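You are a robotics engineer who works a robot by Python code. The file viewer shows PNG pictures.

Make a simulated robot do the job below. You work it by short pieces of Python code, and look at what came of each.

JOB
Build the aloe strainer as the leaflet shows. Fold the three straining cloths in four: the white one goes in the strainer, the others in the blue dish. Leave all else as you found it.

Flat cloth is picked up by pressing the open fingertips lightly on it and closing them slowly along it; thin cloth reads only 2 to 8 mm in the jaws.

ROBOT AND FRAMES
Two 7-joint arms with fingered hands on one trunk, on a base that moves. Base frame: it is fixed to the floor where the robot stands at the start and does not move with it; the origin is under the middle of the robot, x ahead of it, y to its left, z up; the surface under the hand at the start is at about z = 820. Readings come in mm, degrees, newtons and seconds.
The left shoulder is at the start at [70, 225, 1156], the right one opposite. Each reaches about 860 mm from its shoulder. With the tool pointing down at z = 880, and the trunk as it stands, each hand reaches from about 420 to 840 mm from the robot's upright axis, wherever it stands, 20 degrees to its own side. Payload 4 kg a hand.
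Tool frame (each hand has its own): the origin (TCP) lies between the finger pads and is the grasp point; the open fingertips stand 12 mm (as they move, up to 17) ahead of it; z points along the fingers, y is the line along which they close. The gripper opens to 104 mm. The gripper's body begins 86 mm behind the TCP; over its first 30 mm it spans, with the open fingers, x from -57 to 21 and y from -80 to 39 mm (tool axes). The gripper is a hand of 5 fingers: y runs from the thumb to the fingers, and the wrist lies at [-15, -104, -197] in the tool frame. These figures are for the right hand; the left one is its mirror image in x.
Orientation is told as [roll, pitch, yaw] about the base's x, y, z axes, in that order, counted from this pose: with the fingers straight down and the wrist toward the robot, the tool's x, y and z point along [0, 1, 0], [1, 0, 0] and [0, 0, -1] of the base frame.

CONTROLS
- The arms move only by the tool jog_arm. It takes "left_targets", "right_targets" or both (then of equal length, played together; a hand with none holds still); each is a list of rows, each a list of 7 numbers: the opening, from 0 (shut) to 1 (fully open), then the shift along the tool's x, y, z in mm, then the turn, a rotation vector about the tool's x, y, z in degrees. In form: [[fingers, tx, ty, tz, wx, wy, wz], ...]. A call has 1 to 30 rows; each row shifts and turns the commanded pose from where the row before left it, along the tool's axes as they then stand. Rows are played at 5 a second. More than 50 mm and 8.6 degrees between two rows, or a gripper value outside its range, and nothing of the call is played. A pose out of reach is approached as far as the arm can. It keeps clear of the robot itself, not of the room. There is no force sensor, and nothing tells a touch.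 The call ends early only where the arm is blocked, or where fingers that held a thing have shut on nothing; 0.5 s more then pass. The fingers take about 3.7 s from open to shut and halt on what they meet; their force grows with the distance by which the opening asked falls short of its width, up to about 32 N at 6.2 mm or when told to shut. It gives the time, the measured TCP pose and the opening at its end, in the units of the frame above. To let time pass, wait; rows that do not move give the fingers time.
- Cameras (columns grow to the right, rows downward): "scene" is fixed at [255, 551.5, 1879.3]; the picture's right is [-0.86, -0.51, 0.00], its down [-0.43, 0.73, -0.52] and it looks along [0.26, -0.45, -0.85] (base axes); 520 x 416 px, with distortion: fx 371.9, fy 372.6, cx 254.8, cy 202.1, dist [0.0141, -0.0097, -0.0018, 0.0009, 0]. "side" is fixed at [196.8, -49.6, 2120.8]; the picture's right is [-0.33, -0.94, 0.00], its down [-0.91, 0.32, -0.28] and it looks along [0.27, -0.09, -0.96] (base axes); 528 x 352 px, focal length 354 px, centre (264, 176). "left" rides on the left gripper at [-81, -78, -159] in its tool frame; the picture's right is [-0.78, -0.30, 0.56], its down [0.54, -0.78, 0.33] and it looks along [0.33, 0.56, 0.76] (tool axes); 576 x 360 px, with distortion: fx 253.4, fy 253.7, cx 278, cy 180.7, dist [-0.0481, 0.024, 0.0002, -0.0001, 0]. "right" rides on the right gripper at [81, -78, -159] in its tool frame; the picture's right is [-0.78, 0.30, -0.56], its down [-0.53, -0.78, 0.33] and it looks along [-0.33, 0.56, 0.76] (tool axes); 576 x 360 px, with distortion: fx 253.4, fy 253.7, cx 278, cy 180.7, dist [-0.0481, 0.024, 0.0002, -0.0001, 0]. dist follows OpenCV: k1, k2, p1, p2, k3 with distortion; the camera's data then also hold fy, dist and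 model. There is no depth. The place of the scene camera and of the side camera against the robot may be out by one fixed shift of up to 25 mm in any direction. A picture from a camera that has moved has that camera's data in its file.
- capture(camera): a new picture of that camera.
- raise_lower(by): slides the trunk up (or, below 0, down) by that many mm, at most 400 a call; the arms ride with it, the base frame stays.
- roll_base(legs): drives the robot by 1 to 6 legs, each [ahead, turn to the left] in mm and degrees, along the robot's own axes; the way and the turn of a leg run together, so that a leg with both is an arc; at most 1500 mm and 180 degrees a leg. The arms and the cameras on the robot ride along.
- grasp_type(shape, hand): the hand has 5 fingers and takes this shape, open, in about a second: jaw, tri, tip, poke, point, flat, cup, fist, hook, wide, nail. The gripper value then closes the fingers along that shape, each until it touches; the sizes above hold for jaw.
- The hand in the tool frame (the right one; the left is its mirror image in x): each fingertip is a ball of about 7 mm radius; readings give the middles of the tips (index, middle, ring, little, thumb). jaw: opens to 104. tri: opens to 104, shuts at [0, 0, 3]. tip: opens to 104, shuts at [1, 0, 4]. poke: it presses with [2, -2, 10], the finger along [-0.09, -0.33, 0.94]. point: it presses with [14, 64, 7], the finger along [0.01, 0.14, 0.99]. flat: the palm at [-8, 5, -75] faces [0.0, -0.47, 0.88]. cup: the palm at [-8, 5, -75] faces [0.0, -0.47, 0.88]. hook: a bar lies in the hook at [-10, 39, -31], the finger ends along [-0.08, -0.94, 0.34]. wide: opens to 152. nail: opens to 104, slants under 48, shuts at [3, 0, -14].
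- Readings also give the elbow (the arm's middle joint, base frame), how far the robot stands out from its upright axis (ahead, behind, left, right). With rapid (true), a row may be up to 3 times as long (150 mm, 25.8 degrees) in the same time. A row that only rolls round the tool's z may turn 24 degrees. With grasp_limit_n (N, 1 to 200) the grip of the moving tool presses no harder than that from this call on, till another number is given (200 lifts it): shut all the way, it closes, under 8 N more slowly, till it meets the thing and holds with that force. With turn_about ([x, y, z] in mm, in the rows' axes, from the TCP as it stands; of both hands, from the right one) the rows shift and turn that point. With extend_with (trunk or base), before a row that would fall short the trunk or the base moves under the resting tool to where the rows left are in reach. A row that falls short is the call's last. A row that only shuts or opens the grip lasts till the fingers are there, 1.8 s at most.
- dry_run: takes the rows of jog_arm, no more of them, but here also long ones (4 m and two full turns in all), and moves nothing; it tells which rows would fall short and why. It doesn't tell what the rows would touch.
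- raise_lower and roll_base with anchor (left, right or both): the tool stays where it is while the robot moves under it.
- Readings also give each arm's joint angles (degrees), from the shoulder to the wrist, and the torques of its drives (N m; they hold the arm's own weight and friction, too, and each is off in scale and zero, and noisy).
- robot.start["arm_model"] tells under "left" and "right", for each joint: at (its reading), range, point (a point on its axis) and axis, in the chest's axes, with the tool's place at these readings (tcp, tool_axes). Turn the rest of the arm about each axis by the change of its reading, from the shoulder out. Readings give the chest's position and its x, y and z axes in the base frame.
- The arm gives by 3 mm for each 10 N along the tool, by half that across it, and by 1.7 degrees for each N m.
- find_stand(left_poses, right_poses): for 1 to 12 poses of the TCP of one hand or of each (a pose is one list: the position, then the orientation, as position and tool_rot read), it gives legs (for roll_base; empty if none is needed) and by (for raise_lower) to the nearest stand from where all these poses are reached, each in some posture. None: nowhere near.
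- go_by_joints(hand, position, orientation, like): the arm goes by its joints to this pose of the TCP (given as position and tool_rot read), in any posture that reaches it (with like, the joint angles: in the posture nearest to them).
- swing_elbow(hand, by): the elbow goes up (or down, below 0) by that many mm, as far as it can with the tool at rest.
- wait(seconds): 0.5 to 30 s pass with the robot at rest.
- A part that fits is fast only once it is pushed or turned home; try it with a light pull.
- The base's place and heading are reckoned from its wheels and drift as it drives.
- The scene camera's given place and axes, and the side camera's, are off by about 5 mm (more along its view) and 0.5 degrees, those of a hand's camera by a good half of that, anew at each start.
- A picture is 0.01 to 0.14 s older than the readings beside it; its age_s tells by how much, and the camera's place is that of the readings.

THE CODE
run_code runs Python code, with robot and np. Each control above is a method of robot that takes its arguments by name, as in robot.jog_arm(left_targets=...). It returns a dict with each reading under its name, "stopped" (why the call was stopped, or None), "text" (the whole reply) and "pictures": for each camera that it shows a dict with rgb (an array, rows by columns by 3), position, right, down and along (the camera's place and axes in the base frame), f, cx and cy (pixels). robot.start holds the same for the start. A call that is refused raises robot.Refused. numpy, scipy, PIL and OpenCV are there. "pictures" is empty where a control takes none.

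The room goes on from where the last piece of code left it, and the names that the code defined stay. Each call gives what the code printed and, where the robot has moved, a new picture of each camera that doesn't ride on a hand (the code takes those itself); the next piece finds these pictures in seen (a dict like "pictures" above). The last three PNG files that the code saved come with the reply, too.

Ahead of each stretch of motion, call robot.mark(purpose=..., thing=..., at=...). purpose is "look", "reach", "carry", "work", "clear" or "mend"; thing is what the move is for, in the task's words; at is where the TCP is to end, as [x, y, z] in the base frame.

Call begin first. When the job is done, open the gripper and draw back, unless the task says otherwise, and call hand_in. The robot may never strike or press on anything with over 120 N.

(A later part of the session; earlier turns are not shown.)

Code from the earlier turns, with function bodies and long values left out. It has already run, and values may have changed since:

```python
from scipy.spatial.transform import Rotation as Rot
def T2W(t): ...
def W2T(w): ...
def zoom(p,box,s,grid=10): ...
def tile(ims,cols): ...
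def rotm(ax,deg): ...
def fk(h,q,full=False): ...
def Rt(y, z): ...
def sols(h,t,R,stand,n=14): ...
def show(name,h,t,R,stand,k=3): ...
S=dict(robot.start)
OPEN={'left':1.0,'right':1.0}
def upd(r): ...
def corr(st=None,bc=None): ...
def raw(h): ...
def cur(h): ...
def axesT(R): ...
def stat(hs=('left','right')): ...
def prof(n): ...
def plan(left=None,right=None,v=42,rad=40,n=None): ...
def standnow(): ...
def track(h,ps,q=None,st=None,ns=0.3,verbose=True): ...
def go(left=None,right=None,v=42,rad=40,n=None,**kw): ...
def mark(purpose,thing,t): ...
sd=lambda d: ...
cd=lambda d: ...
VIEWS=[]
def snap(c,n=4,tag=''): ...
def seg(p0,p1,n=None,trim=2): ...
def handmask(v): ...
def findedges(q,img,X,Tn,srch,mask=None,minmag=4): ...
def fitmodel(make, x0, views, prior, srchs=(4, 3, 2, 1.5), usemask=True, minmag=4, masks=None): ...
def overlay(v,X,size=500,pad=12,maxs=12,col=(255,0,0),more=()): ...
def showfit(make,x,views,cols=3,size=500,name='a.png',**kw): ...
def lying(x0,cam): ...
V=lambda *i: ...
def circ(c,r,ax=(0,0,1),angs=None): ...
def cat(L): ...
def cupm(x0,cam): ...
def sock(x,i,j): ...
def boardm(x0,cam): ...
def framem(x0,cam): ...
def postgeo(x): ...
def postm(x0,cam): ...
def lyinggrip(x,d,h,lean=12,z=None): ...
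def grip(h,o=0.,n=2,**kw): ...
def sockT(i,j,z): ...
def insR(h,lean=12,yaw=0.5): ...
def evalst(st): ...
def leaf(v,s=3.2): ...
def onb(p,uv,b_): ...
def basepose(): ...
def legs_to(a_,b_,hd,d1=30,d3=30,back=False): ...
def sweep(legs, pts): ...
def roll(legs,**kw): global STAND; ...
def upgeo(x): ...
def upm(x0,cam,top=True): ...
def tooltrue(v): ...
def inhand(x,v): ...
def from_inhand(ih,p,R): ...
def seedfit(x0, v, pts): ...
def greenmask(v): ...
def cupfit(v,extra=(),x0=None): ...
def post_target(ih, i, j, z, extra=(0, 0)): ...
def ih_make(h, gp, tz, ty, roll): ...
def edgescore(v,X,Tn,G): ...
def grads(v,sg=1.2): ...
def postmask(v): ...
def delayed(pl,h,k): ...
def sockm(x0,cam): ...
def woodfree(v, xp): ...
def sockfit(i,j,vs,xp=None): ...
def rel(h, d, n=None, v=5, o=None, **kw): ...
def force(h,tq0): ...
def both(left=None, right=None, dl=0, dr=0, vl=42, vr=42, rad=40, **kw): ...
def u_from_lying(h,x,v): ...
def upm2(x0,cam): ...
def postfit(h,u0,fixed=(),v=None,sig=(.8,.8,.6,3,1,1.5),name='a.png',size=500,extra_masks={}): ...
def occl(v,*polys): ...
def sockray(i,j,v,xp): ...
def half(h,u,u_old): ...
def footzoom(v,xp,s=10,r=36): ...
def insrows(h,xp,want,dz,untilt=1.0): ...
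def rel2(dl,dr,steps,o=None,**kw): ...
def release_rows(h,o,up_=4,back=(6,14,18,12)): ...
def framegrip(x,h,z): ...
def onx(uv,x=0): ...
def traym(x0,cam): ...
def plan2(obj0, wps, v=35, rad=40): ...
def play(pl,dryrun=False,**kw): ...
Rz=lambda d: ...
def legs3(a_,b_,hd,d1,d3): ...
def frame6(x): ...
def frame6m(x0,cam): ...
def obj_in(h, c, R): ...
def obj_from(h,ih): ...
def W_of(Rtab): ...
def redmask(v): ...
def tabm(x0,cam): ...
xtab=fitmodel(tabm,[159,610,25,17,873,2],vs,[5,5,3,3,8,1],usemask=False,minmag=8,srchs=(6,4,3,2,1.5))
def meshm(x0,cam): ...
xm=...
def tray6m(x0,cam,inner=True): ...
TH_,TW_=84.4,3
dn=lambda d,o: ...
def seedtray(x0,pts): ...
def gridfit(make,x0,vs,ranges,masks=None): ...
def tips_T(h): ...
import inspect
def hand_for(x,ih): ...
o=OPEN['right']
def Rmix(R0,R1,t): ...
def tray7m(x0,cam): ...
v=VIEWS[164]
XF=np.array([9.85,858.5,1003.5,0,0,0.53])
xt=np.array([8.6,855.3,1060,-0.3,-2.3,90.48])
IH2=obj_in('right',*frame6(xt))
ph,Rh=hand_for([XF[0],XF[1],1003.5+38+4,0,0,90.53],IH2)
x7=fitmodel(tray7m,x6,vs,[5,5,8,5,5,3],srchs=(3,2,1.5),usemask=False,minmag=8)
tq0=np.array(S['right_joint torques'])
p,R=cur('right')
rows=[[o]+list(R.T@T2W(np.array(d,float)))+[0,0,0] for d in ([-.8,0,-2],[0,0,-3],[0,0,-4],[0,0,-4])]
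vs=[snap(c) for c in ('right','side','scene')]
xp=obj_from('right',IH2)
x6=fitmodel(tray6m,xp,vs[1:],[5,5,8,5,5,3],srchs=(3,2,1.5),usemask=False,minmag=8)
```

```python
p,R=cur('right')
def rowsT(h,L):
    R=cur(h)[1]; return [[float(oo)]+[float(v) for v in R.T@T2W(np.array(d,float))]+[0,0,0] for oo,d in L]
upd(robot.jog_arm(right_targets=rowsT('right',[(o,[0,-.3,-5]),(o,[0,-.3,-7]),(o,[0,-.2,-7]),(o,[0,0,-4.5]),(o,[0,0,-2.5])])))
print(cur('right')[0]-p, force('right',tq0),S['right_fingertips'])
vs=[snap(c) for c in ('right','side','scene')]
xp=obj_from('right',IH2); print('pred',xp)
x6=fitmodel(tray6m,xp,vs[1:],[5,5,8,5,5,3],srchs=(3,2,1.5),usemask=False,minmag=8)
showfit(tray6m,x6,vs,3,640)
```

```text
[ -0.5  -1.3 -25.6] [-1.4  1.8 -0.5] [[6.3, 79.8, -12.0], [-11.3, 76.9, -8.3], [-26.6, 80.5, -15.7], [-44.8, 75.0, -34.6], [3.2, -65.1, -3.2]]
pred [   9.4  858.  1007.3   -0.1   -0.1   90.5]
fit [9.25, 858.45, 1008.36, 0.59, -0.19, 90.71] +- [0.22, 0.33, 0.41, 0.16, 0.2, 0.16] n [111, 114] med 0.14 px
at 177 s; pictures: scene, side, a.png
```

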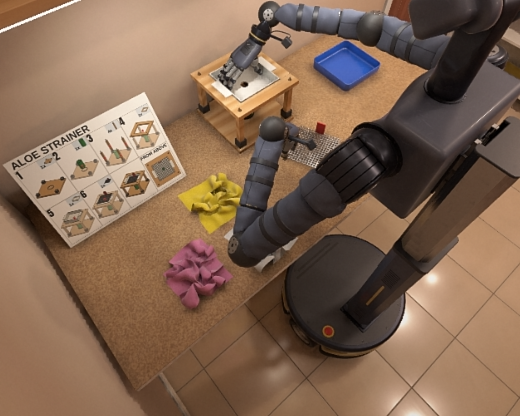

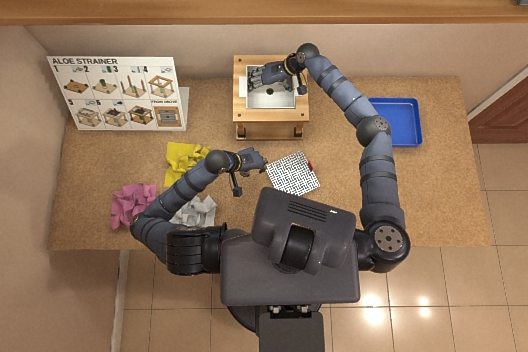

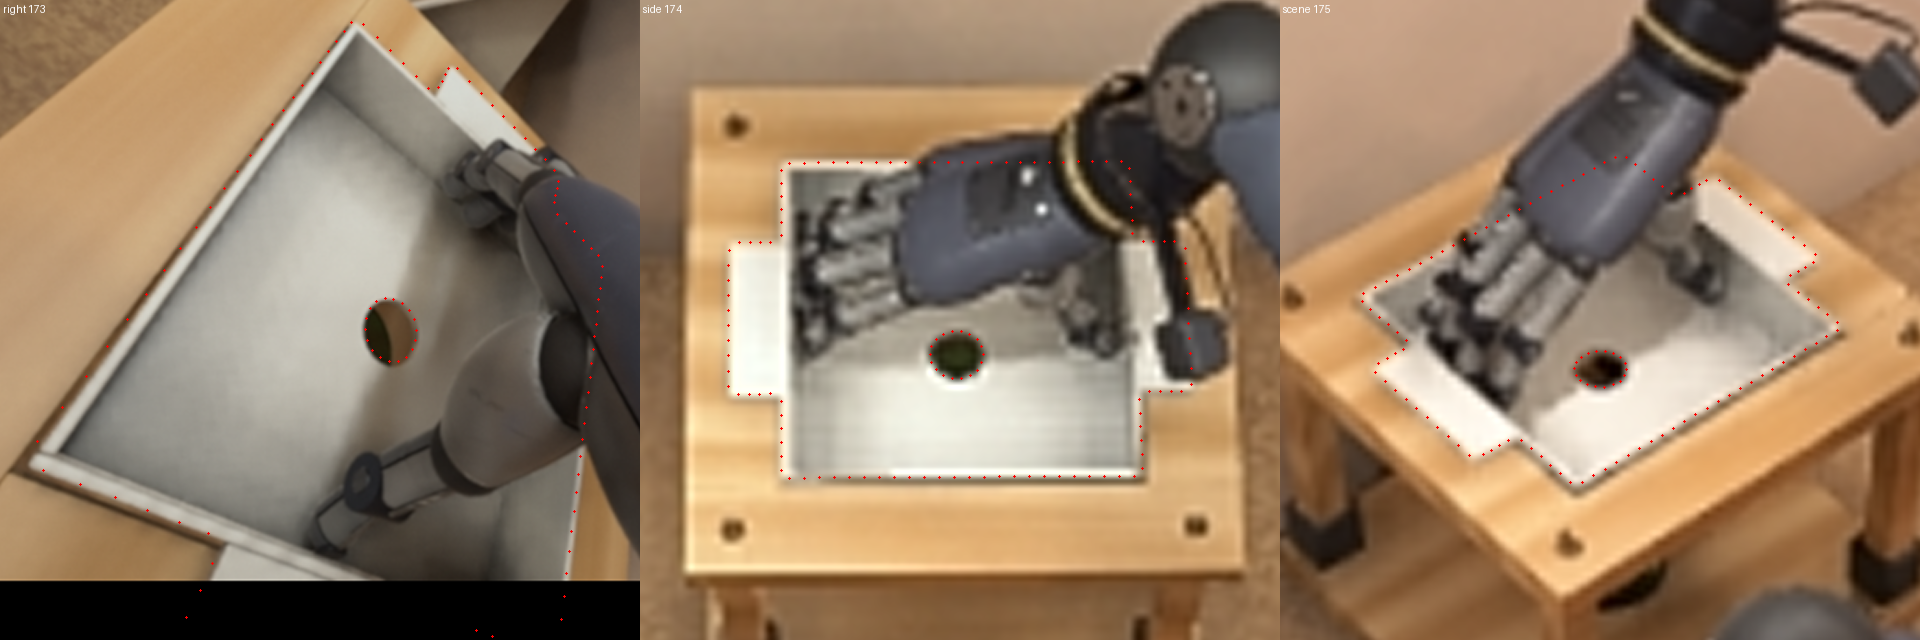

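```python
print(xm,xtab)
vv=V(174,175)
xm2=fitmodel(meshm,xm,V(159,174),[3]*len(xm),usemask=True,minmag=6)
st=(30,210,1,1262)
Rg=Rt([cd(25.3),sd(25.3),0],[0,0,-1]); Rp=Rz(90.6-25.3)@Rg
pg=np.array([158.95,615,873]); pp=np.array([9.1,930.3,1024])
for h in ('left','right'):
    show('grasp',h,pg,Rg,st); show('place',h,pp,Rp,st)
ps=plan(left=[(pg+[0,0,45],Rg,.3),(pg,Rg,.3),(pg+[0,0,60],Rg,.3),(np.array([90,760,1100.]),Rz(35)@Rg,.3),(pp+[0,0,70],Rp,.3),(pp,Rp,.3)])['left'][1]
tr=track('left',ps)
for (pp_,RR,_),t in list(zip(ps[1:],tr))[::2]: print(np.round(pp_),np.round(t[0]).astype(int),round(t[1],1),np.round(t[3]))
```

```text
[ 93.9 584.6  25.1  78.8 826.7] [159.  615.   25.3  15.5 878.2   1.2]
fit [94.56, 585.75, 25.06, 79.57, 824.9] +- [0.41, 0.27, 0.13, 0.22, 0.65] n [31, 30] med 0.13 px
grasp left 
     margin 35 [ 57  12 -89 100  41 -56  27] elbow [-250.  549. 1084.]
     margin 28 [  68   11 -102  100 -136   48 -142] elbow [-245.  578. 1137.]
     margin 27 [ 29   4 -59 100  29 -73   0] elbow [-206.  447.  979.]
place left 
     margin 30 [  84    7  -87   56 -126   66 -125] elbow [-222.  604. 1229.]
     margin 29 [  93    6 -105   56   68  -58   61] elbow [-218.  606. 1273.]
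     margin 24 [ 68   1 -52  56  25 -77  41] elbow [-191.  587. 1151.]
grasp right 
     margin 19 [  90   15 -128  114 -114   93   -8] elbow [ 320.  607. 1249.]
     margin 0 [   2   -6  -30  114  133  115 -106] elbow [206. 311. 936.]
     margin 0 [   2   -6  -30  114  -46 -115   74] elbow [208. 313. 936.]
place right 
     margin 27 [ 82   4 -83  53  50 -68  55] elbow [ 250.  612. 1221.]
     margin 27 [  90    4  -98   53 -117   61 -120] elbow [ 250.  614. 1257.]
     margin 21 [ 69  -2 -51  53  23 -77  42] elbow [ 221.  594. 1153.]
left track: max err 135.3 min margin 0 q end [  54  -11  -19   66 -164   80  172] elbow end [-122.  551. 1087.] min elbow z 943
[-32. 574. 932.] [  11   23  -28  131 -137   91  164] 0.0 [-309.  350.  963.]
[ 39. 589. 927.] [  11    6  -31  124 -150   95  160] 0.0 [-214.  358.  943.]
[118. 606. 921.] [  18   -1  -42  113 -156   90  166] 0.0 [-175.  395.  953.]
[159. 615. 885.] [  20   -3  -47  102 -158   81  168] 0.0 [-160.  402.  957.]
[154. 625. 943.] [  24   -5  -44  107 -158   90  172] 0.2 [-147.  427.  970.]
[ 130.  675. 1002.] [  28  -13  -34  106 -164  100  172] 10.9 [-107.  445.  989.]
[ 106.  726. 1060.] [  37  -16  -28  103 -164  105  172] 45.1 [ -91.  486. 1024.]
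[  79.  784. 1098.] [  47  -16  -23   95 -164  105  172] 76.4 [ -93.  521. 1060.]
[  44.  857. 1097.] [  53  -14  -19   82 -164   97  172] 105.0 [-107.  545. 1085.]
[  13.  922. 1086.] [  59  -12  -18   67 -164   87  172] 130.0 [-120.  566. 1114.]
[   9.  930. 1036.] [  55  -11  -19   66 -164   81  172] 134.9 [-122.  554. 1093.]
at 177 s; pictures: none, as the robot has not moved
```

```python
c,Rc=standnow()
def jpath(h,q0,q1,n=10):
    for t in np.linspace(0,1,n+1):
        q=np.array(q0)*(1-t)+np.array(q1)*t; p,R,pts,axs=fk(h,q,True)
        sx=1 if h=='right' else -1
        f=lambda v:np.round(W2T(Rc@v+c)).astype(int)
        print('%.1f'%t,'tcp',f(p),'cam',f(p+R@[81*sx,-78,-159]),'wrist',f(pts[5]),'elb',f(pts[3]))
q0=S['left_joint angles']
s=sols('left',pg+[-20,-10,80],Rg,st)
for m,q,e in s[:6]: print(round(m),np.round(q),np.round(e))
for m,q,e in s[:2]:
    print(np.round(q)); jpath('left',q0,q)
# right hand with tilt
for tilt in (-30,-20,-10,0,10,20,30):
    Rg2=Rg@rotm([0,1,0],tilt); Rp2=Rz(65.3)@Rg2
    p,R=cur('right')
    ps=plan(right=[(p+[0,0,90],R,.3),(np.array([120,720,1080.]),Rp2,.3),(pg+[0,0,60],Rg2,.3),(pg,Rg2,.3)])['right'][1]
    print(tilt,axesT(Rg2)[2],end=' '); track('right',ps)
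```

```text
33 [ 63.  16. -84. 111.  48. -65.  30.] [-271.  564. 1118.]
29 [ 37.   6. -58. 111.  35. -84.   7.] [-219.  481. 1003.]
0 [  24.   -4.  -45.  111. -155.   93.  172.] [-163.  423.  968.]
[ 63.  16. -84. 111.  48. -65.  30.]
0.0 tcp [-50 571 934] cam [ -86  464 1093] wrist [-151  540 1131] elb [-381  370 1009]
0.1 tcp [ 32 549 979] cam [ -82  457 1108] wrist [-131  549 1133] elb [-370  393 1010]
0.2 tcp [  92  530 1043] cam [ -72  458 1121] wrist [-110  557 1135] elb [-358  415 1013]
0.3 tcp [ 130  527 1111] cam [ -53  463 1134] wrist [ -89  563 1138] elb [-347  437 1019]
0.4 tcp [ 153  546 1166] cam [ -26  471 1150] wrist [ -68  568 1141] elb [-335  458 1027]
0.5 tcp [ 171  582 1195] cam [   6  482 1167] wrist [ -47  572 1144] elb [-323  479 1037]
0.6 tcp [ 188  624 1188] cam [  41  497 1178] wrist [ -26  574 1147] elb [-312  500 1049]
0.7 tcp [ 203  655 1146] cam [  75  512 1177] wrist [  -6  575 1149] elb [-300  519 1064]
0.8 tcp [ 206  664 1081] cam [ 102  519 1160] wrist [  12  576 1150] elb [-287  536 1080]
0.9 tcp [ 189  646 1010] cam [ 116  515 1135] wrist [  30  576 1151] elb [-275  552 1098]
1.0 tcp [146 608 953] cam [ 111  501 1112] wrist [  46  577 1151] elb [-263  567 1118]
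[ 37.   6. -58. 111.  35. -84.   7.]
0.0 tcp [-50 571 934] cam [ -86  464 1093] wrist [-151  540 1131] elb [-381  370 1009]
0.1 tcp [ 34 559 983] cam [ -83  459 1103] wrist [-135  548 1129] elb [-365  382 1003]
0.2 tcp [  93  556 1055] cam [ -69  463 1110] wrist [-119  556 1128] elb [-350  394  998]
0.3 tcp [ 123  573 1130] cam [ -44  472 1121] wrist [-101  562 1127] elb [-334  406  994]
0.4 tcp [ 129  612 1187] cam [ -12  488 1139] wrist [ -82  568 1128] elb [-317  418  991]
0.5 tcp [ 126  666 1208] cam [  20  510 1157] wrist [ -62  573 1130] elb [-300  430  990]
0.6 tcp [ 125  715 1186] cam [  52  536 1166] wrist [ -41  576 1132] elb [-283  441  991]
0.7 tcp [ 133  741 1130] cam [  81  556 1160] wrist [ -20  578 1136] elb [-265  453  992]
0.8 tcp [ 147  729 1059] cam [ 106  557 1141] wrist [   1  579 1140] elb [-248  464  995]
0.9 tcp [155 679 995] cam [ 118  536 1121] wrist [  23  579 1145] elb [-230  474  999]
1.0 tcp [146 608 953] cam [ 111  501 1112] wrist [  46  577 1151] elb [-212  483 1004]
-30 [0.214, -0.452, -0.866] right track: max err 0.0 min margin 16 q end [  88    6 -127   91   91  -99  141] elbow end [ 273.  616. 1240.] min elbow z 1195
-20 [0.146, -0.309, -0.94] right track: max err 0.0 min margin 18 q end [  88   10 -125   99   83  -97  151] elbow end [ 297.  614. 1240.] min elbow z 1195
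-10 [0.074, -0.157, -0.985] right track: max err 0.0 min margin 11 q end [  85   15 -120  107   72 -100  160] elbow end [ 326.  608. 1222.] min elbow z 1195
0 [0.0, 0.0, -1.0] right track: max err 0.0 min margin 2 q end [  81   19 -118  114   60 -102  168] elbow end [ 348.  600. 1204.] min elbow z 1195
10 [-0.074, 0.157, -0.985] right track: max err 5.2 min margin 0 q end [  61   28 -100  120   35 -115  162] elbow end [ 392.  550. 1111.] min elbow z 1111
20 [-0.146, 0.309, -0.94] right track: max err 18.9 min margin 0 q end [  46   31  -90  124   12 -115  155] elbow end [ 410.  498. 1057.] min elbow z 1057
30 [-0.214, 0.452, -0.866] right track: max err 18.2 min margin 0 q end [-10  10 -38 126 -42 -93 106] elbow end [304. 246. 937.] min elbow z 937
at 177 s; pictures: none, as the robot has not moved
```

```python
p,R=cur('right')
Rpark=Rt([cd(135),sd(135),0],[0,0,-1]); ppark=np.array([420,580,1040.])
mark('clear','tray',ppark)
upd(robot.jog_arm(right_targets=rowsT('right',[(.93,[0,0,-.5]),(.88,[-1,0,1]),(.83,[-1.5,0,3]),(.78,[-2,0,4]),(.73,[-1.5,0,4]),(.70,[0,0,8])]))); OPEN['right']=.70
print(cur('right')[0]-p, force('right',tq0),S['right_fingertips'],S['right_width'])
vs=[snap(c) for c in ('right','side','scene')]
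x6=fitmodel(tray6m,np.array([9.5,858.5,1006,0,0,90.6]),vs[1:],[5,5,8,5,5,3],srchs=(3,2,1.5),usemask=False,minmag=8)
showfit(tray6m,x6,vs,3,640)
p,R=cur('right')
pl=plan(right=[(p+[0,0,70],R,.66),(np.array([130,800,1075.]),Rmix(R,Rpark,.3),.6),(ppark,Rpark,.5)],v=45,rad=40)
play(pl,True)
```

```text
[-5.5  0.2 19.9] [-0.2  0.5  2.3] [[4.8, 55.4, 4.7], [-11.2, 61.9, 1.5], [-27.0, 60.7, -1.1], [-42.9, 57.5, -19.6], [0.2, -59.3, 1.0]] 108.4
fit [9.94, 859.48, 1007.26, 0.35, -0.36, 91.47] +- [0.24, 0.36, 0.43, 0.17, 0.18, 0.16] n [108, 116] med 0.15 px
15 every row is in reach
right track: max err 0.0 min margin 20 q end [ 55 108 -68 124 115 -43 -39] elbow end [ 582.  226. 1317.] min elbow z 1205
at 179 s; pictures: scene, side, a.png
```

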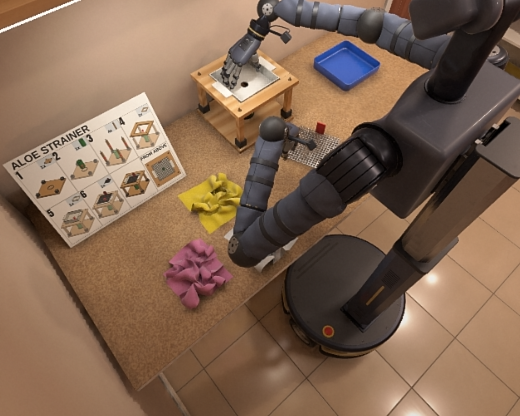

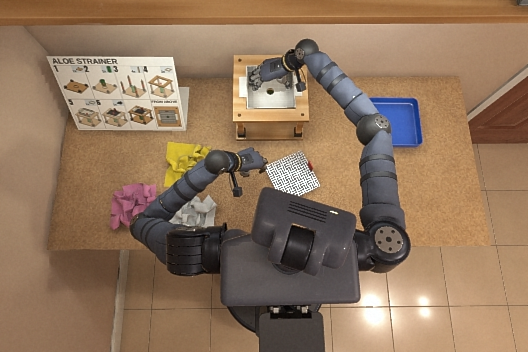

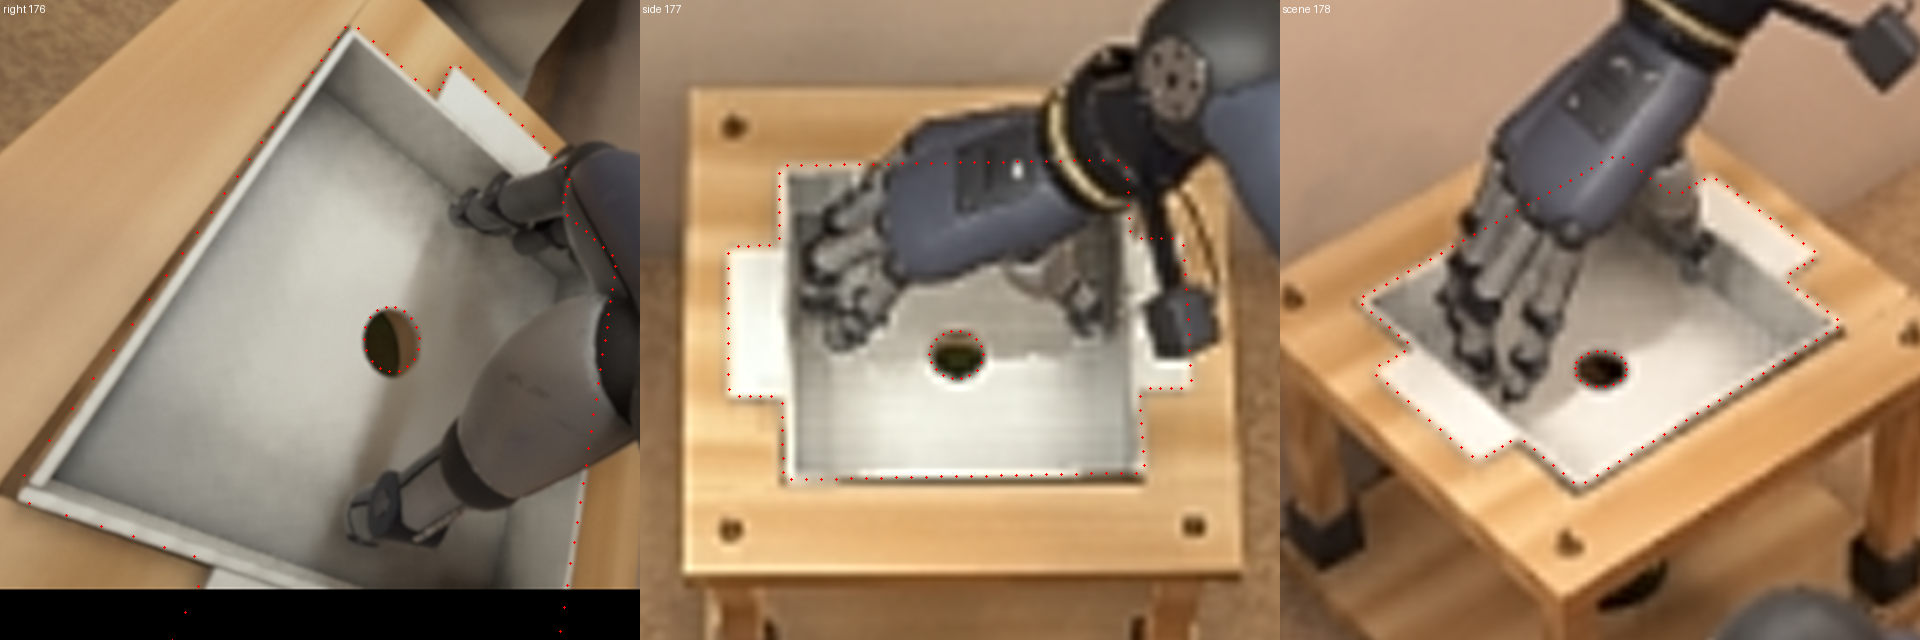

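```python
play(pl)
vs=[snap(c) for c in ('right','side','scene')]
XT=fitmodel(tray6m,x6,vs[1:],[5,5,8,5,5,3],srchs=(3,2,1.5),usemask=False,minmag=8)
xf=fitmodel(frame6m,XF,vs[1:],[3,3,1,.3,.3,1],srchs=(3,2,1.5),usemask=False,minmag=8)
showfit(tray6m,XT,vs[1:],3,640)
zoom(vs[0],(0,0,576,360),2,0).save('b.png')
stat()
```

```text
right at [ 419.8  578.9 1037.7] off [-0.2 -1.1 -2.3] ang 0.3 w 75.2 q [71, 107, -81, 124, 111, -47, -36] elb [584.0, 208.0, 1291.0]
fit [9.78, 859.43, 1007.64, 0.32, -0.09, 91.52] +- [0.21, 0.33, 0.4, 0.16, 0.13, 0.15] n [118, 126] med 0.11 px
fit [9.66, 858.51, 1003.72, 0.13, 0.06, 0.57] +- [0.17, 0.27, 0.32, 0.1, 0.08, 0.08] n [182, 179] med 0.15 px
left T [-49.6 569.9 933.8] xyz [[-0.423, 0.906, -0.002], [0.906, 0.423, -0.002], [-0.001, -0.002, -1.0]] w 30.2 q [17, 37, -37, 132, -130, 79, 172] elb [-380.0, 363.0, 1009.0]
right T [ 419.8  578.9 1037.7] xyz [[-0.706, -0.708, -0.002], [-0.708, 0.706, 0.005], [-0.002, 0.005, -1.0]] w 75.2 q [71, 107, -81, 124, 111, -47, -36] elb [584.0, 208.0, 1291.0]
t 182.1 chest [179.6, -102.8, 1262.7] base [182.3, -103.8, -18.4]
at 182 s; pictures: scene, side, a.png, b.png
```

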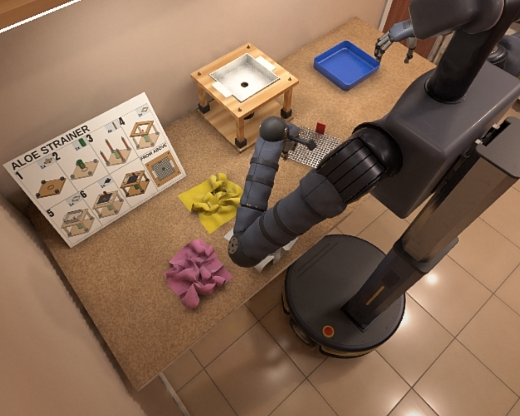

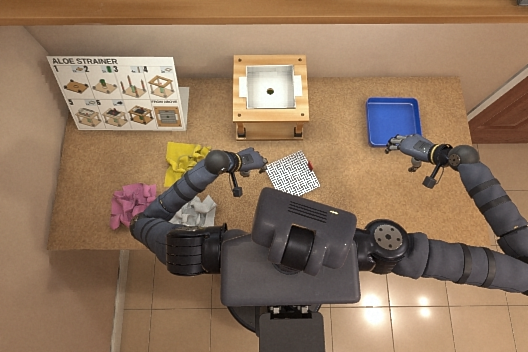

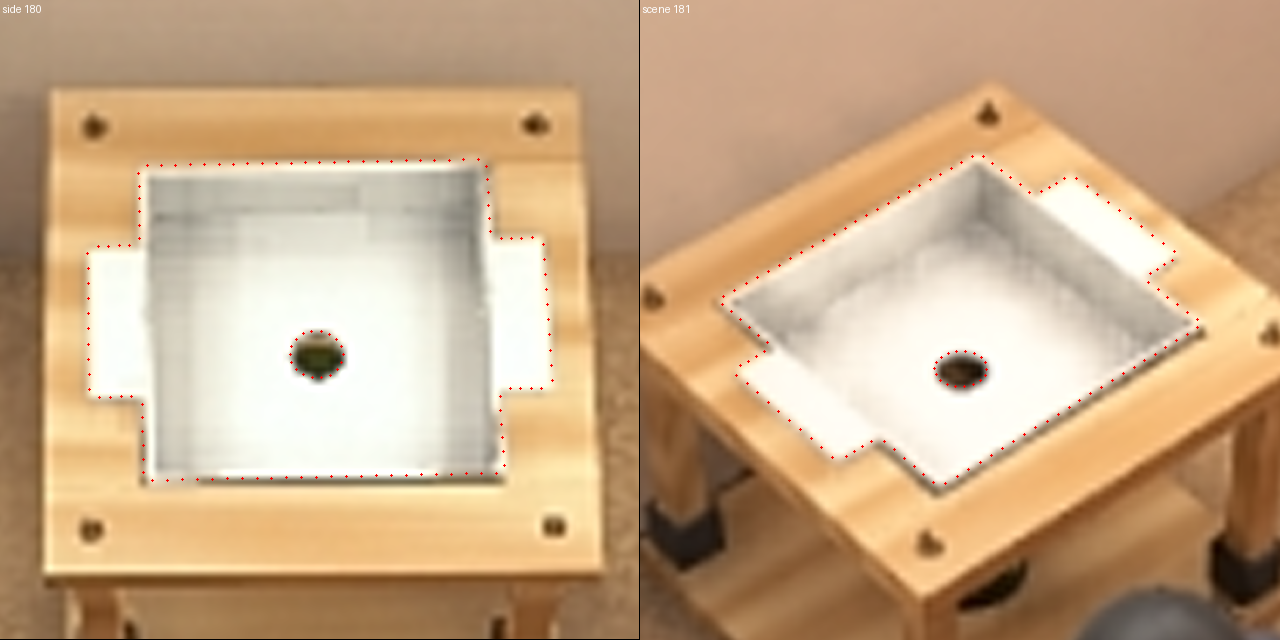

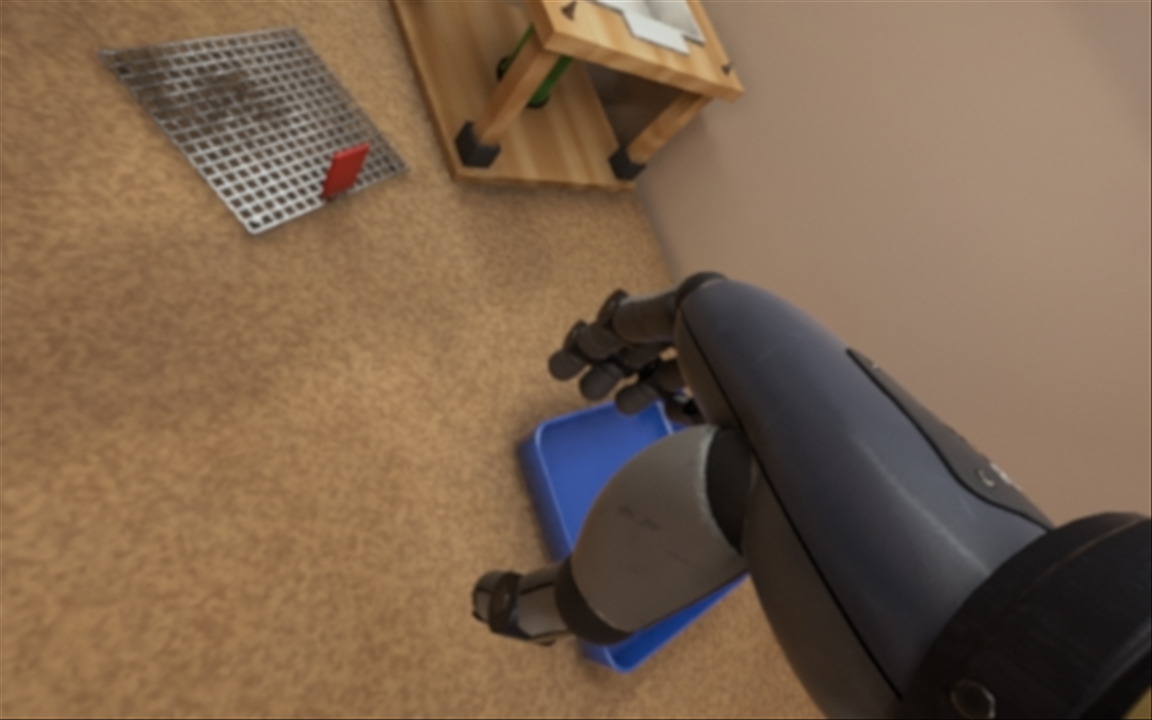

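```python
print([k for k in S.keys()])
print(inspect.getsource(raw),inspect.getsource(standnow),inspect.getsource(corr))
q0=np.array(S['left_joint angles'],float)
def dev(h,q0,q1):
    P=np.array([fk(h,q0*(1-t)+q1*t,True)[0] for t in np.linspace(0,1,41)]); a,b=P[0],P[-1]; u=(b-a)/np.linalg.norm(b-a); s=np.clip((P-a)@u,0,np.linalg.norm(b-a)); return np.linalg.norm(P-a-np.outer(s,u),axis=1).max()
qg=np.array([63,16,-84,111,48,-65,30.])
for t in (.7,.75,.8,.85,.9): print(t,np.round(q0*(1-t)+qg*t),dev('left',q0,q0*(1-t)+qg*t))
# search for a goal with the least swing
c,Rc=standnow()
best=[]
for tilt in (0,10,20,30,40):
  for z in (960,1000,1040):
    for a in (120,160):
      R=Rg@rotm([1,0,0],-tilt); 
      for m,q,e in sols('left',np.array([a,605,z]),R,st)[:3]:
        if q[5]<-25: best.append((dev('left',q0,q),tilt,z,a,m,np.round(q).astype(int).tolist(),axesT(R)[2]))
for b in sorted(best,key=lambda b:b[0])[:12]: print(b)
```

```text
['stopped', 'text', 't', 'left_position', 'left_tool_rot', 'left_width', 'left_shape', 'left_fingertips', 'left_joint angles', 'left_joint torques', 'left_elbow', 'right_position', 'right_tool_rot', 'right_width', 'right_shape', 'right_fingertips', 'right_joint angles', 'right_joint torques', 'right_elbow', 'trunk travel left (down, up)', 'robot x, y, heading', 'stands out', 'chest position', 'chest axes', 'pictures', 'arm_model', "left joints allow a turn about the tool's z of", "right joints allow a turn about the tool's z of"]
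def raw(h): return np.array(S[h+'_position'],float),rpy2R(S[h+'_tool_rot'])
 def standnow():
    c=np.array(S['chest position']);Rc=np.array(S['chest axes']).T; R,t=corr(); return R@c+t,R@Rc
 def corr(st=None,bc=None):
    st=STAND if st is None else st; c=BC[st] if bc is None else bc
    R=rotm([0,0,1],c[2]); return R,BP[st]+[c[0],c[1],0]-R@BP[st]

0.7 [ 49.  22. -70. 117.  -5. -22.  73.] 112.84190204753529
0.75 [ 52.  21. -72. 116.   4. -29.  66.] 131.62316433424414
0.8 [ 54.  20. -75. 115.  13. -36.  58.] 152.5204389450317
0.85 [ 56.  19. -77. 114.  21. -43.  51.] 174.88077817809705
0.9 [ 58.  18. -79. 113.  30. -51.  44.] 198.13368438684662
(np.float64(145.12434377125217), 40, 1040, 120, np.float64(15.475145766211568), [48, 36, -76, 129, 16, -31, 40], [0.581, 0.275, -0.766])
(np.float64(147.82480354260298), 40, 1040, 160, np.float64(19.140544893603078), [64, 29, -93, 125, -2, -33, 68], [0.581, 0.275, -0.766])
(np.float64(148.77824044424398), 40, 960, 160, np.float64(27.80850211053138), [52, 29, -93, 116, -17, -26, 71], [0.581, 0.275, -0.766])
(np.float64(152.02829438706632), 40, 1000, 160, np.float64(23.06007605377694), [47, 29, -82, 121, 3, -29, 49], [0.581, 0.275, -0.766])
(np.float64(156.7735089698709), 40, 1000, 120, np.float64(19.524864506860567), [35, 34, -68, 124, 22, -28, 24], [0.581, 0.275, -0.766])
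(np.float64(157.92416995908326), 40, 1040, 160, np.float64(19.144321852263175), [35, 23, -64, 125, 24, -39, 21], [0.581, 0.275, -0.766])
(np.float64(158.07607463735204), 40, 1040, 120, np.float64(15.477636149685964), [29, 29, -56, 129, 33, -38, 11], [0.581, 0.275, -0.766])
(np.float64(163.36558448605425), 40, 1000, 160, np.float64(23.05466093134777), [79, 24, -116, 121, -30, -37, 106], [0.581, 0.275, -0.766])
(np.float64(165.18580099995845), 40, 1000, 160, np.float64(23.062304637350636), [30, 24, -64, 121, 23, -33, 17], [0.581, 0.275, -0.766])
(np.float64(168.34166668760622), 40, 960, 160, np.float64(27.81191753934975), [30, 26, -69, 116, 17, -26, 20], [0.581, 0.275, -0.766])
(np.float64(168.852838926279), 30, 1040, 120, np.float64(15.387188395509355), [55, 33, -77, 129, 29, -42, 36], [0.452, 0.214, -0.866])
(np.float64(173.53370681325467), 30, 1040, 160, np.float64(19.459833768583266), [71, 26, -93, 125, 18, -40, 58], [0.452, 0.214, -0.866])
at 182 s; pictures: none, as the robot has not moved
```

```python
R1=Rg@rotm([1,0,0],-35); p1=np.array([165,615,1010.])
s=[x for x in sols('left',p1,R1,st) if x[1][5]<-25]
for m,q,e in s: print(round(m),np.round(q),np.round(e),dev('left',q0,q))
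qs=min(s,key=lambda x:np.abs(x[1]-np.array([55,25,-85,120,5,-35,50])).sum())[1]
jpath('left',q0,qs)
R0_=np.array([[0,1,0],[1,0,0],[0,0,-1.]]).T
def R2rpy(R): return Rot.from_matrix(R@R0_.T).as_euler('xyz',degrees=True)
print(R2rpy(raw('left')[1]),S['left_tool_rot'])
def toraw(p,R):
    Rc_,tc=corr(); return Rc_.T@(T2W(p)-tc),Rc_.T@R
```

```text
24 [ 19.  11. -48. 120.  33. -51.  -7.] [-246.  395.  958.] 197.07345008977438
24 [ 51.  26. -80. 120.  16. -35.  41.] [-328.  512. 1072.] 167.06105951648533
0.0 tcp [-50 570 934] cam [ -86  464 1093] wrist [-151  539 1131] elb [-380  370 1009]
0.1 tcp [ 15 546 965] cam [ -87  452 1102] wrist [-135  543 1130] elb [-374  385 1011]
0.2 tcp [  67  523 1009] cam [ -83  448 1108] wrist [-120  546 1130] elb [-368  401 1014]
0.3 tcp [ 105  508 1059] cam [ -72  447 1113] wrist [-104  548 1129] elb [-362  416 1017]
0.4 tcp [ 130  508 1107] cam [ -55  448 1119] wrist [ -89  549 1128] elb [-356  431 1022]
0.5 tcp [ 147  523 1143] cam [ -33  451 1126] wrist [ -74  550 1126] elb [-350  446 1028]
0.6 tcp [ 161  549 1161] cam [  -9  457 1134] wrist [ -60  550 1125] elb [-344  461 1035]
0.7 tcp [ 172  581 1154] cam [  17  465 1137] wrist [ -47  549 1122] elb [-338  475 1043]
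0.8 tcp [ 181  607 1122] cam [  40  473 1132] wrist [ -35  548 1120] elb [-332  489 1052]
0.9 tcp [ 183  621 1072] cam [  58  479 1118] wrist [ -23  547 1116] elb [-326  502 1062]
1.0 tcp [ 173  617 1011] cam [  67  478 1096] wrist [ -13  546 1112] elb [-320  515 1072]
[ -0.1   0.1 -84.5] [-0.1, 0.1, -84.5]
at 182 s; pictures: none, as the robot has not moved
```

```python
mark('reach','mesh',[158.95,615,873])
pr,Rr=toraw(p1,R1)
try:
    r=upd(robot.go_by_joints(hand='left',position=[float(v) for v in pr],orientation=[float(v) for v in R2rpy(Rr)],like=[float(v) for v in qs]))
    print(r['text'][:300])
except robot.Refused as e: print('refused',e)
stat()
vs=[snap(c) for c in ('left','right','side','scene')]
print([v['id'] for v in vs])
tile([zoom(v,(0,0,v['rgb'].shape[1],v['rgb'].shape[0]),1.6,0) for v in vs[:2]],2).save('a.png')
```

```text
t: 185.9
left_position: [516.3, -357.4, 1009.8]
left_tool_rot: [-0.1, -35.1, -84.2]
left_width: 30.2
left_shape: tri
left_fingertips: [[-9.1, 22.7, 3.9], [8.7, 22.8, 3.3], [25.7, -6.3, -55.0], [36.3, -9.1, -62.1], [0.2, -22.9, 3.4]]
left_joint angles: [49.7, 27.4, -79.3, 121.5, 16.8, -35.1, 39.6]
le
left T [ 165.3  614.8 1009.8] xyz [[-0.426, 0.905, -0.001], [0.74, 0.35, 0.575], [0.521, 0.244, -0.818]] w 30.2 q [50, 27, -79, 122, 17, -35, 40] elb [-325.0, 502.0, 1069.0]
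right T [ 420.1  579.4 1037.4] xyz [[-0.706, -0.708, -0.002], [-0.708, 0.706, 0.003], [-0.001, 0.004, -1.0]] w 75.2 q [71, 107, -80, 124, 111, -47, -36] elb [584.0, 209.0, 1290.0]
t 185.9 chest [179.6, -103.0, 1261.9] base [182.3, -103.8, -18.4]
[182, 183, 184, 185]
at 186 s; pictures: scene, side, a.png
```

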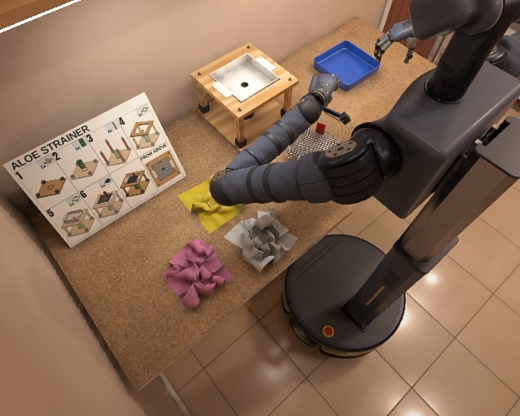

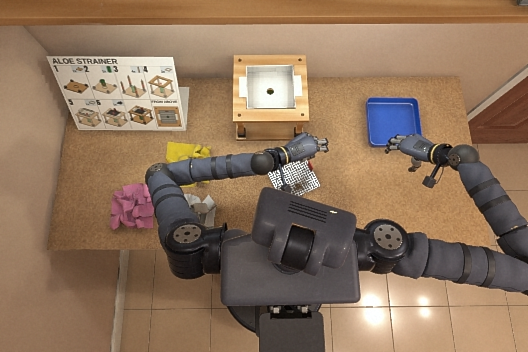

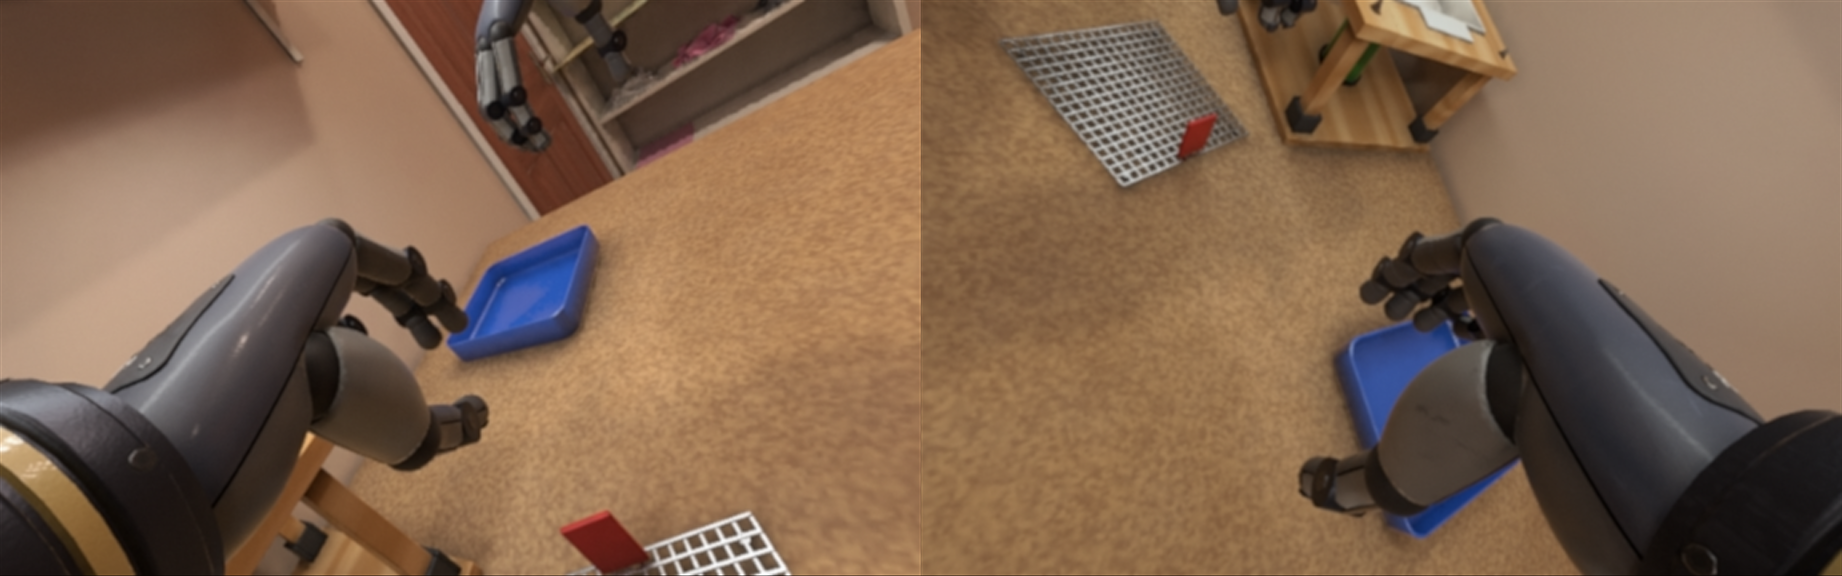

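```python
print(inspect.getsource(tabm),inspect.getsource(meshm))
xtab2=fitmodel(tabm,xtab,V(182,183,159),[3,3,5,2,2,.5],usemask=False,minmag=6)
xm2=fitmodel(meshm,xm,V(183,159,180),[3,3,3,1,2],usemask=False,minmag=6)
showfit(tabm,xtab2,V(182,183,159),3,500)
showfit(meshm,xm2,V(183,159,180),3,600,name='b.png')
```

```text
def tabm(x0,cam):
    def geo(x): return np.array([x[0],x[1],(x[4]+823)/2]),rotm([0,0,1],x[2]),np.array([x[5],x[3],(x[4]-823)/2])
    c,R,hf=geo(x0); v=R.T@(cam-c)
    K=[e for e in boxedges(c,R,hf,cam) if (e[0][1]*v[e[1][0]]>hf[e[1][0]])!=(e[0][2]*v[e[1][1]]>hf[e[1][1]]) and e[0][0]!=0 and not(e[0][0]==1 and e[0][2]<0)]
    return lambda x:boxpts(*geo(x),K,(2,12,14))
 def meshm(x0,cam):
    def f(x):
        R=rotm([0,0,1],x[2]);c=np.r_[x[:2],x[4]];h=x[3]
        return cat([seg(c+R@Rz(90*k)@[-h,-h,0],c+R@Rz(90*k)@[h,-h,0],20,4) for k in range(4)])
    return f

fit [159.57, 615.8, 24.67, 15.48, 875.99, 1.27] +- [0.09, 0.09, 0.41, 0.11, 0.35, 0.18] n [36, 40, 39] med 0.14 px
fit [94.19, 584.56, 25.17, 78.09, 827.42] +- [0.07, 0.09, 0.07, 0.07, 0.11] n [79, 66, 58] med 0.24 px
at 186 s; pictures: a.png, b.png
```

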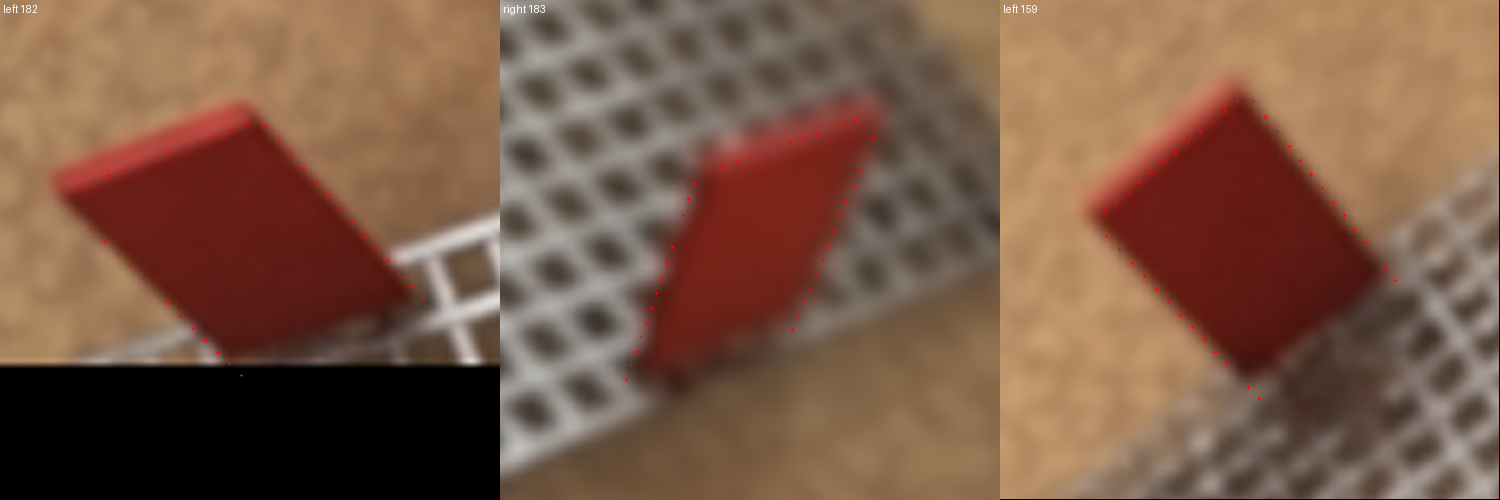

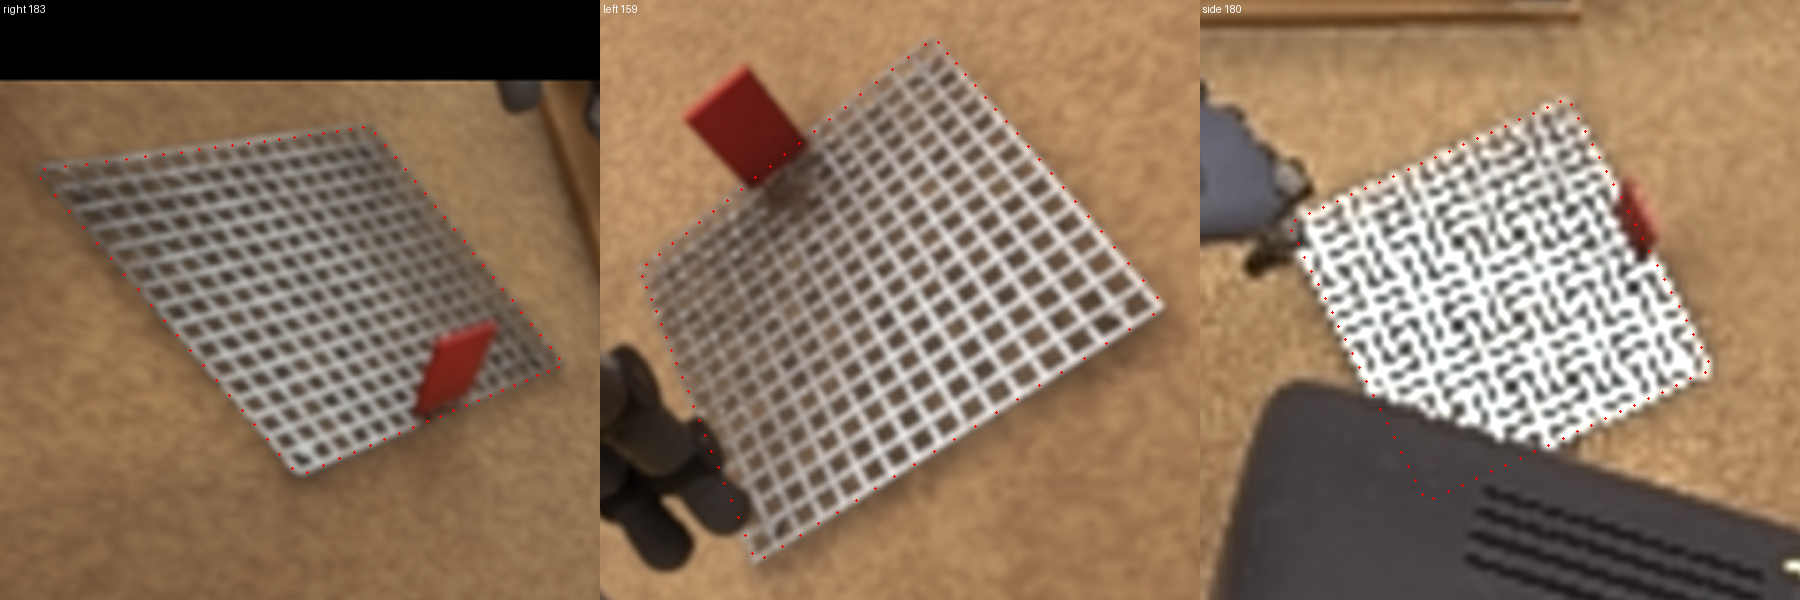

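```python
Rg=Rt([cd(25.1),sd(25.1),0],[0,0,-1]); pg=np.array([159.3,615.4,873.])
pl=plan(left=[(pg+[0,0,32],Rg,.26),(pg,Rg,.22)],v=30,rad=20)
if play(pl,True):
    play(pl)
    v1=snap('left')
    grip('left',0.,3,grasp_limit_n=16)
    v2=snap('left'); v3=snap('right')
    tile([zoom(v1,(200,120,440,360),2.6,0),zoom(v2,(200,120,440,360),2.6,0),zoom(v3,(40,0,240,200),3.1,0)],3).save('a.png')
    print(v1['id'],S['left_fingertips'])
```

```text
10 every row is in reach
left track: max err 0.0 min margin 23 q end [ 55  13 -87 101  41 -57  25] elbow end [-250.  545. 1076.] min elbow z 1072
left at [159.2 615.7 872.9] off [-0.1  0.3 -0.1] ang 0.2 w 22.0 q [61, 13, -94, 101, 42, -53, 31] elb [-247.0, 555.0, 1104.0]
left width 0.0 tips [[-8.2, 5.8, 4.0], [9.3, 7.1, 3.8], [-0.5, -6.8, 2.7]] at [159.  615.6 872.8]
186 [[-8.2, 5.8, 4.0], [9.3, 7.1, 3.8], [25.8, -7.1, -61.8], [36.0, -8.6, -66.9], [-0.5, -6.8, 2.7]]
at 190 s; pictures: scene, side, a.png
```

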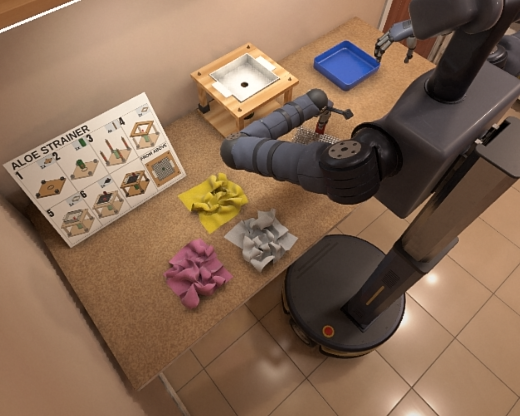

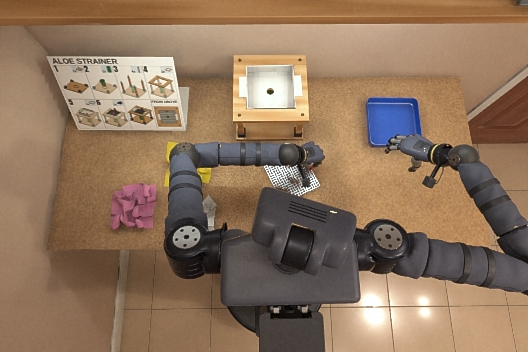

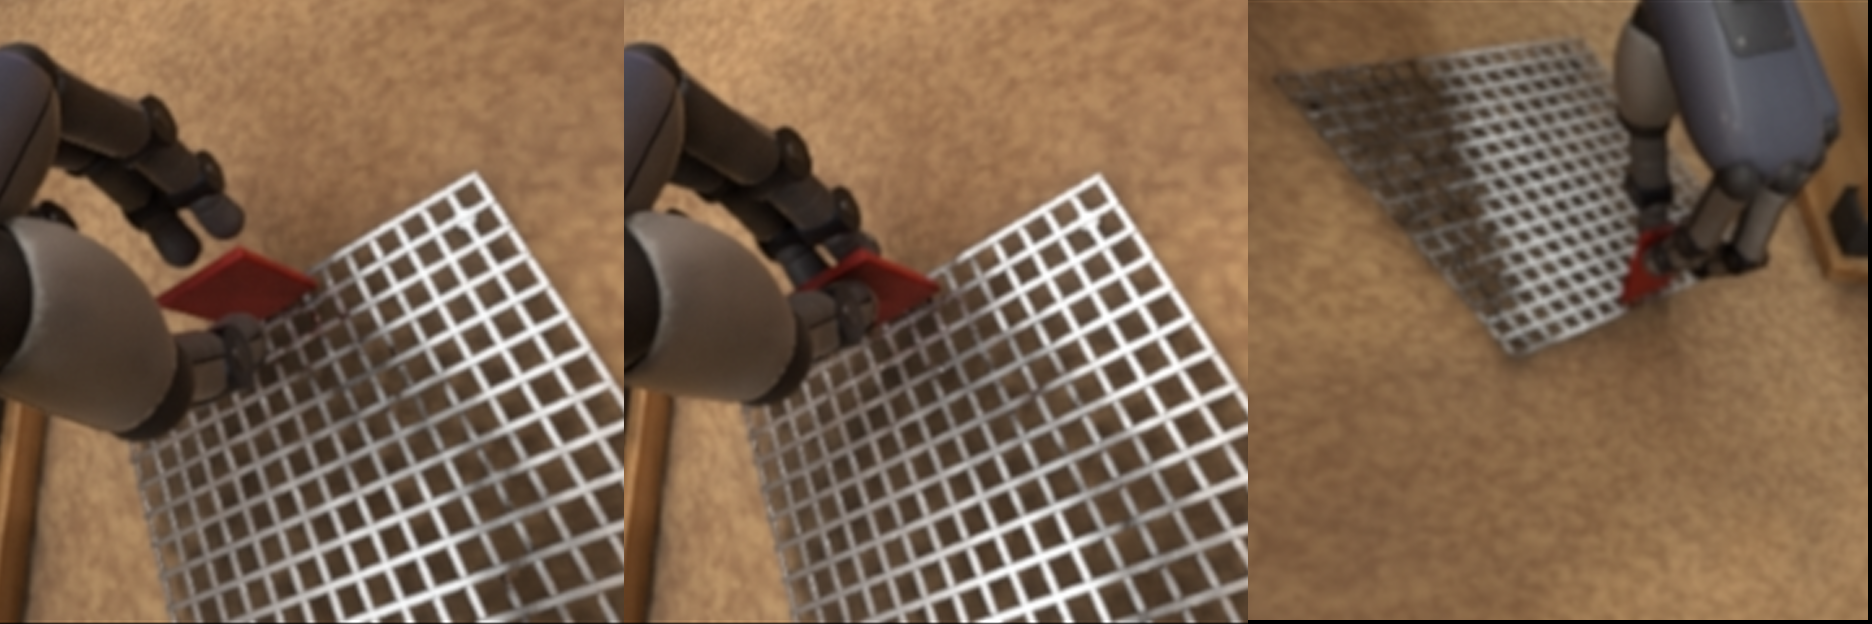

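```python
MH=78.4
def mesh6m(x0,cam):
    def f(x):
        c,R=frame6(x);h=MH
        return cat([seg(c+R@rotm([0,0,1],90*k)@[-h,-h,0],c+R@rotm([0,0,1],90*k)@[h,-h,0],20,4) for k in range(4)])
    return f
xm0=np.array([94.2,584.6,827.1,0,0,25.15]); IM0=obj_in('left',*frame6(xm0))
mark('carry','mesh',[9,931,1025])
upd(robot.jog_arm(left_targets=rowsT('left',[(0,[0,0,4]),(0,[0,0,8]),(0,[0,0,14]),(0,[0,0,19])])))
print(cur('left')[0],S['left_fingertips'],S['left_width'])
vs=[snap(c) for c in ('left','right','side','scene')]
print([v['id'] for v in vs])
xp=obj_from('left',IM0); print(xp)
showfit(mesh6m,xp,vs,4,480)
```

```text
[158.3 615.7 918.1] [[-8.2, 5.8, 4.0], [8.4, 6.1, 2.4], [24.0, -4.1, -65.0], [36.5, -6.4, -70.3], [-0.3, -8.6, 2.6]] 0.0
[189, 190, 191, 192]
[ 93.4 584.5 872.7   0.1  -0.2  25.1]
at 191 s; pictures: scene, side, a.png
```

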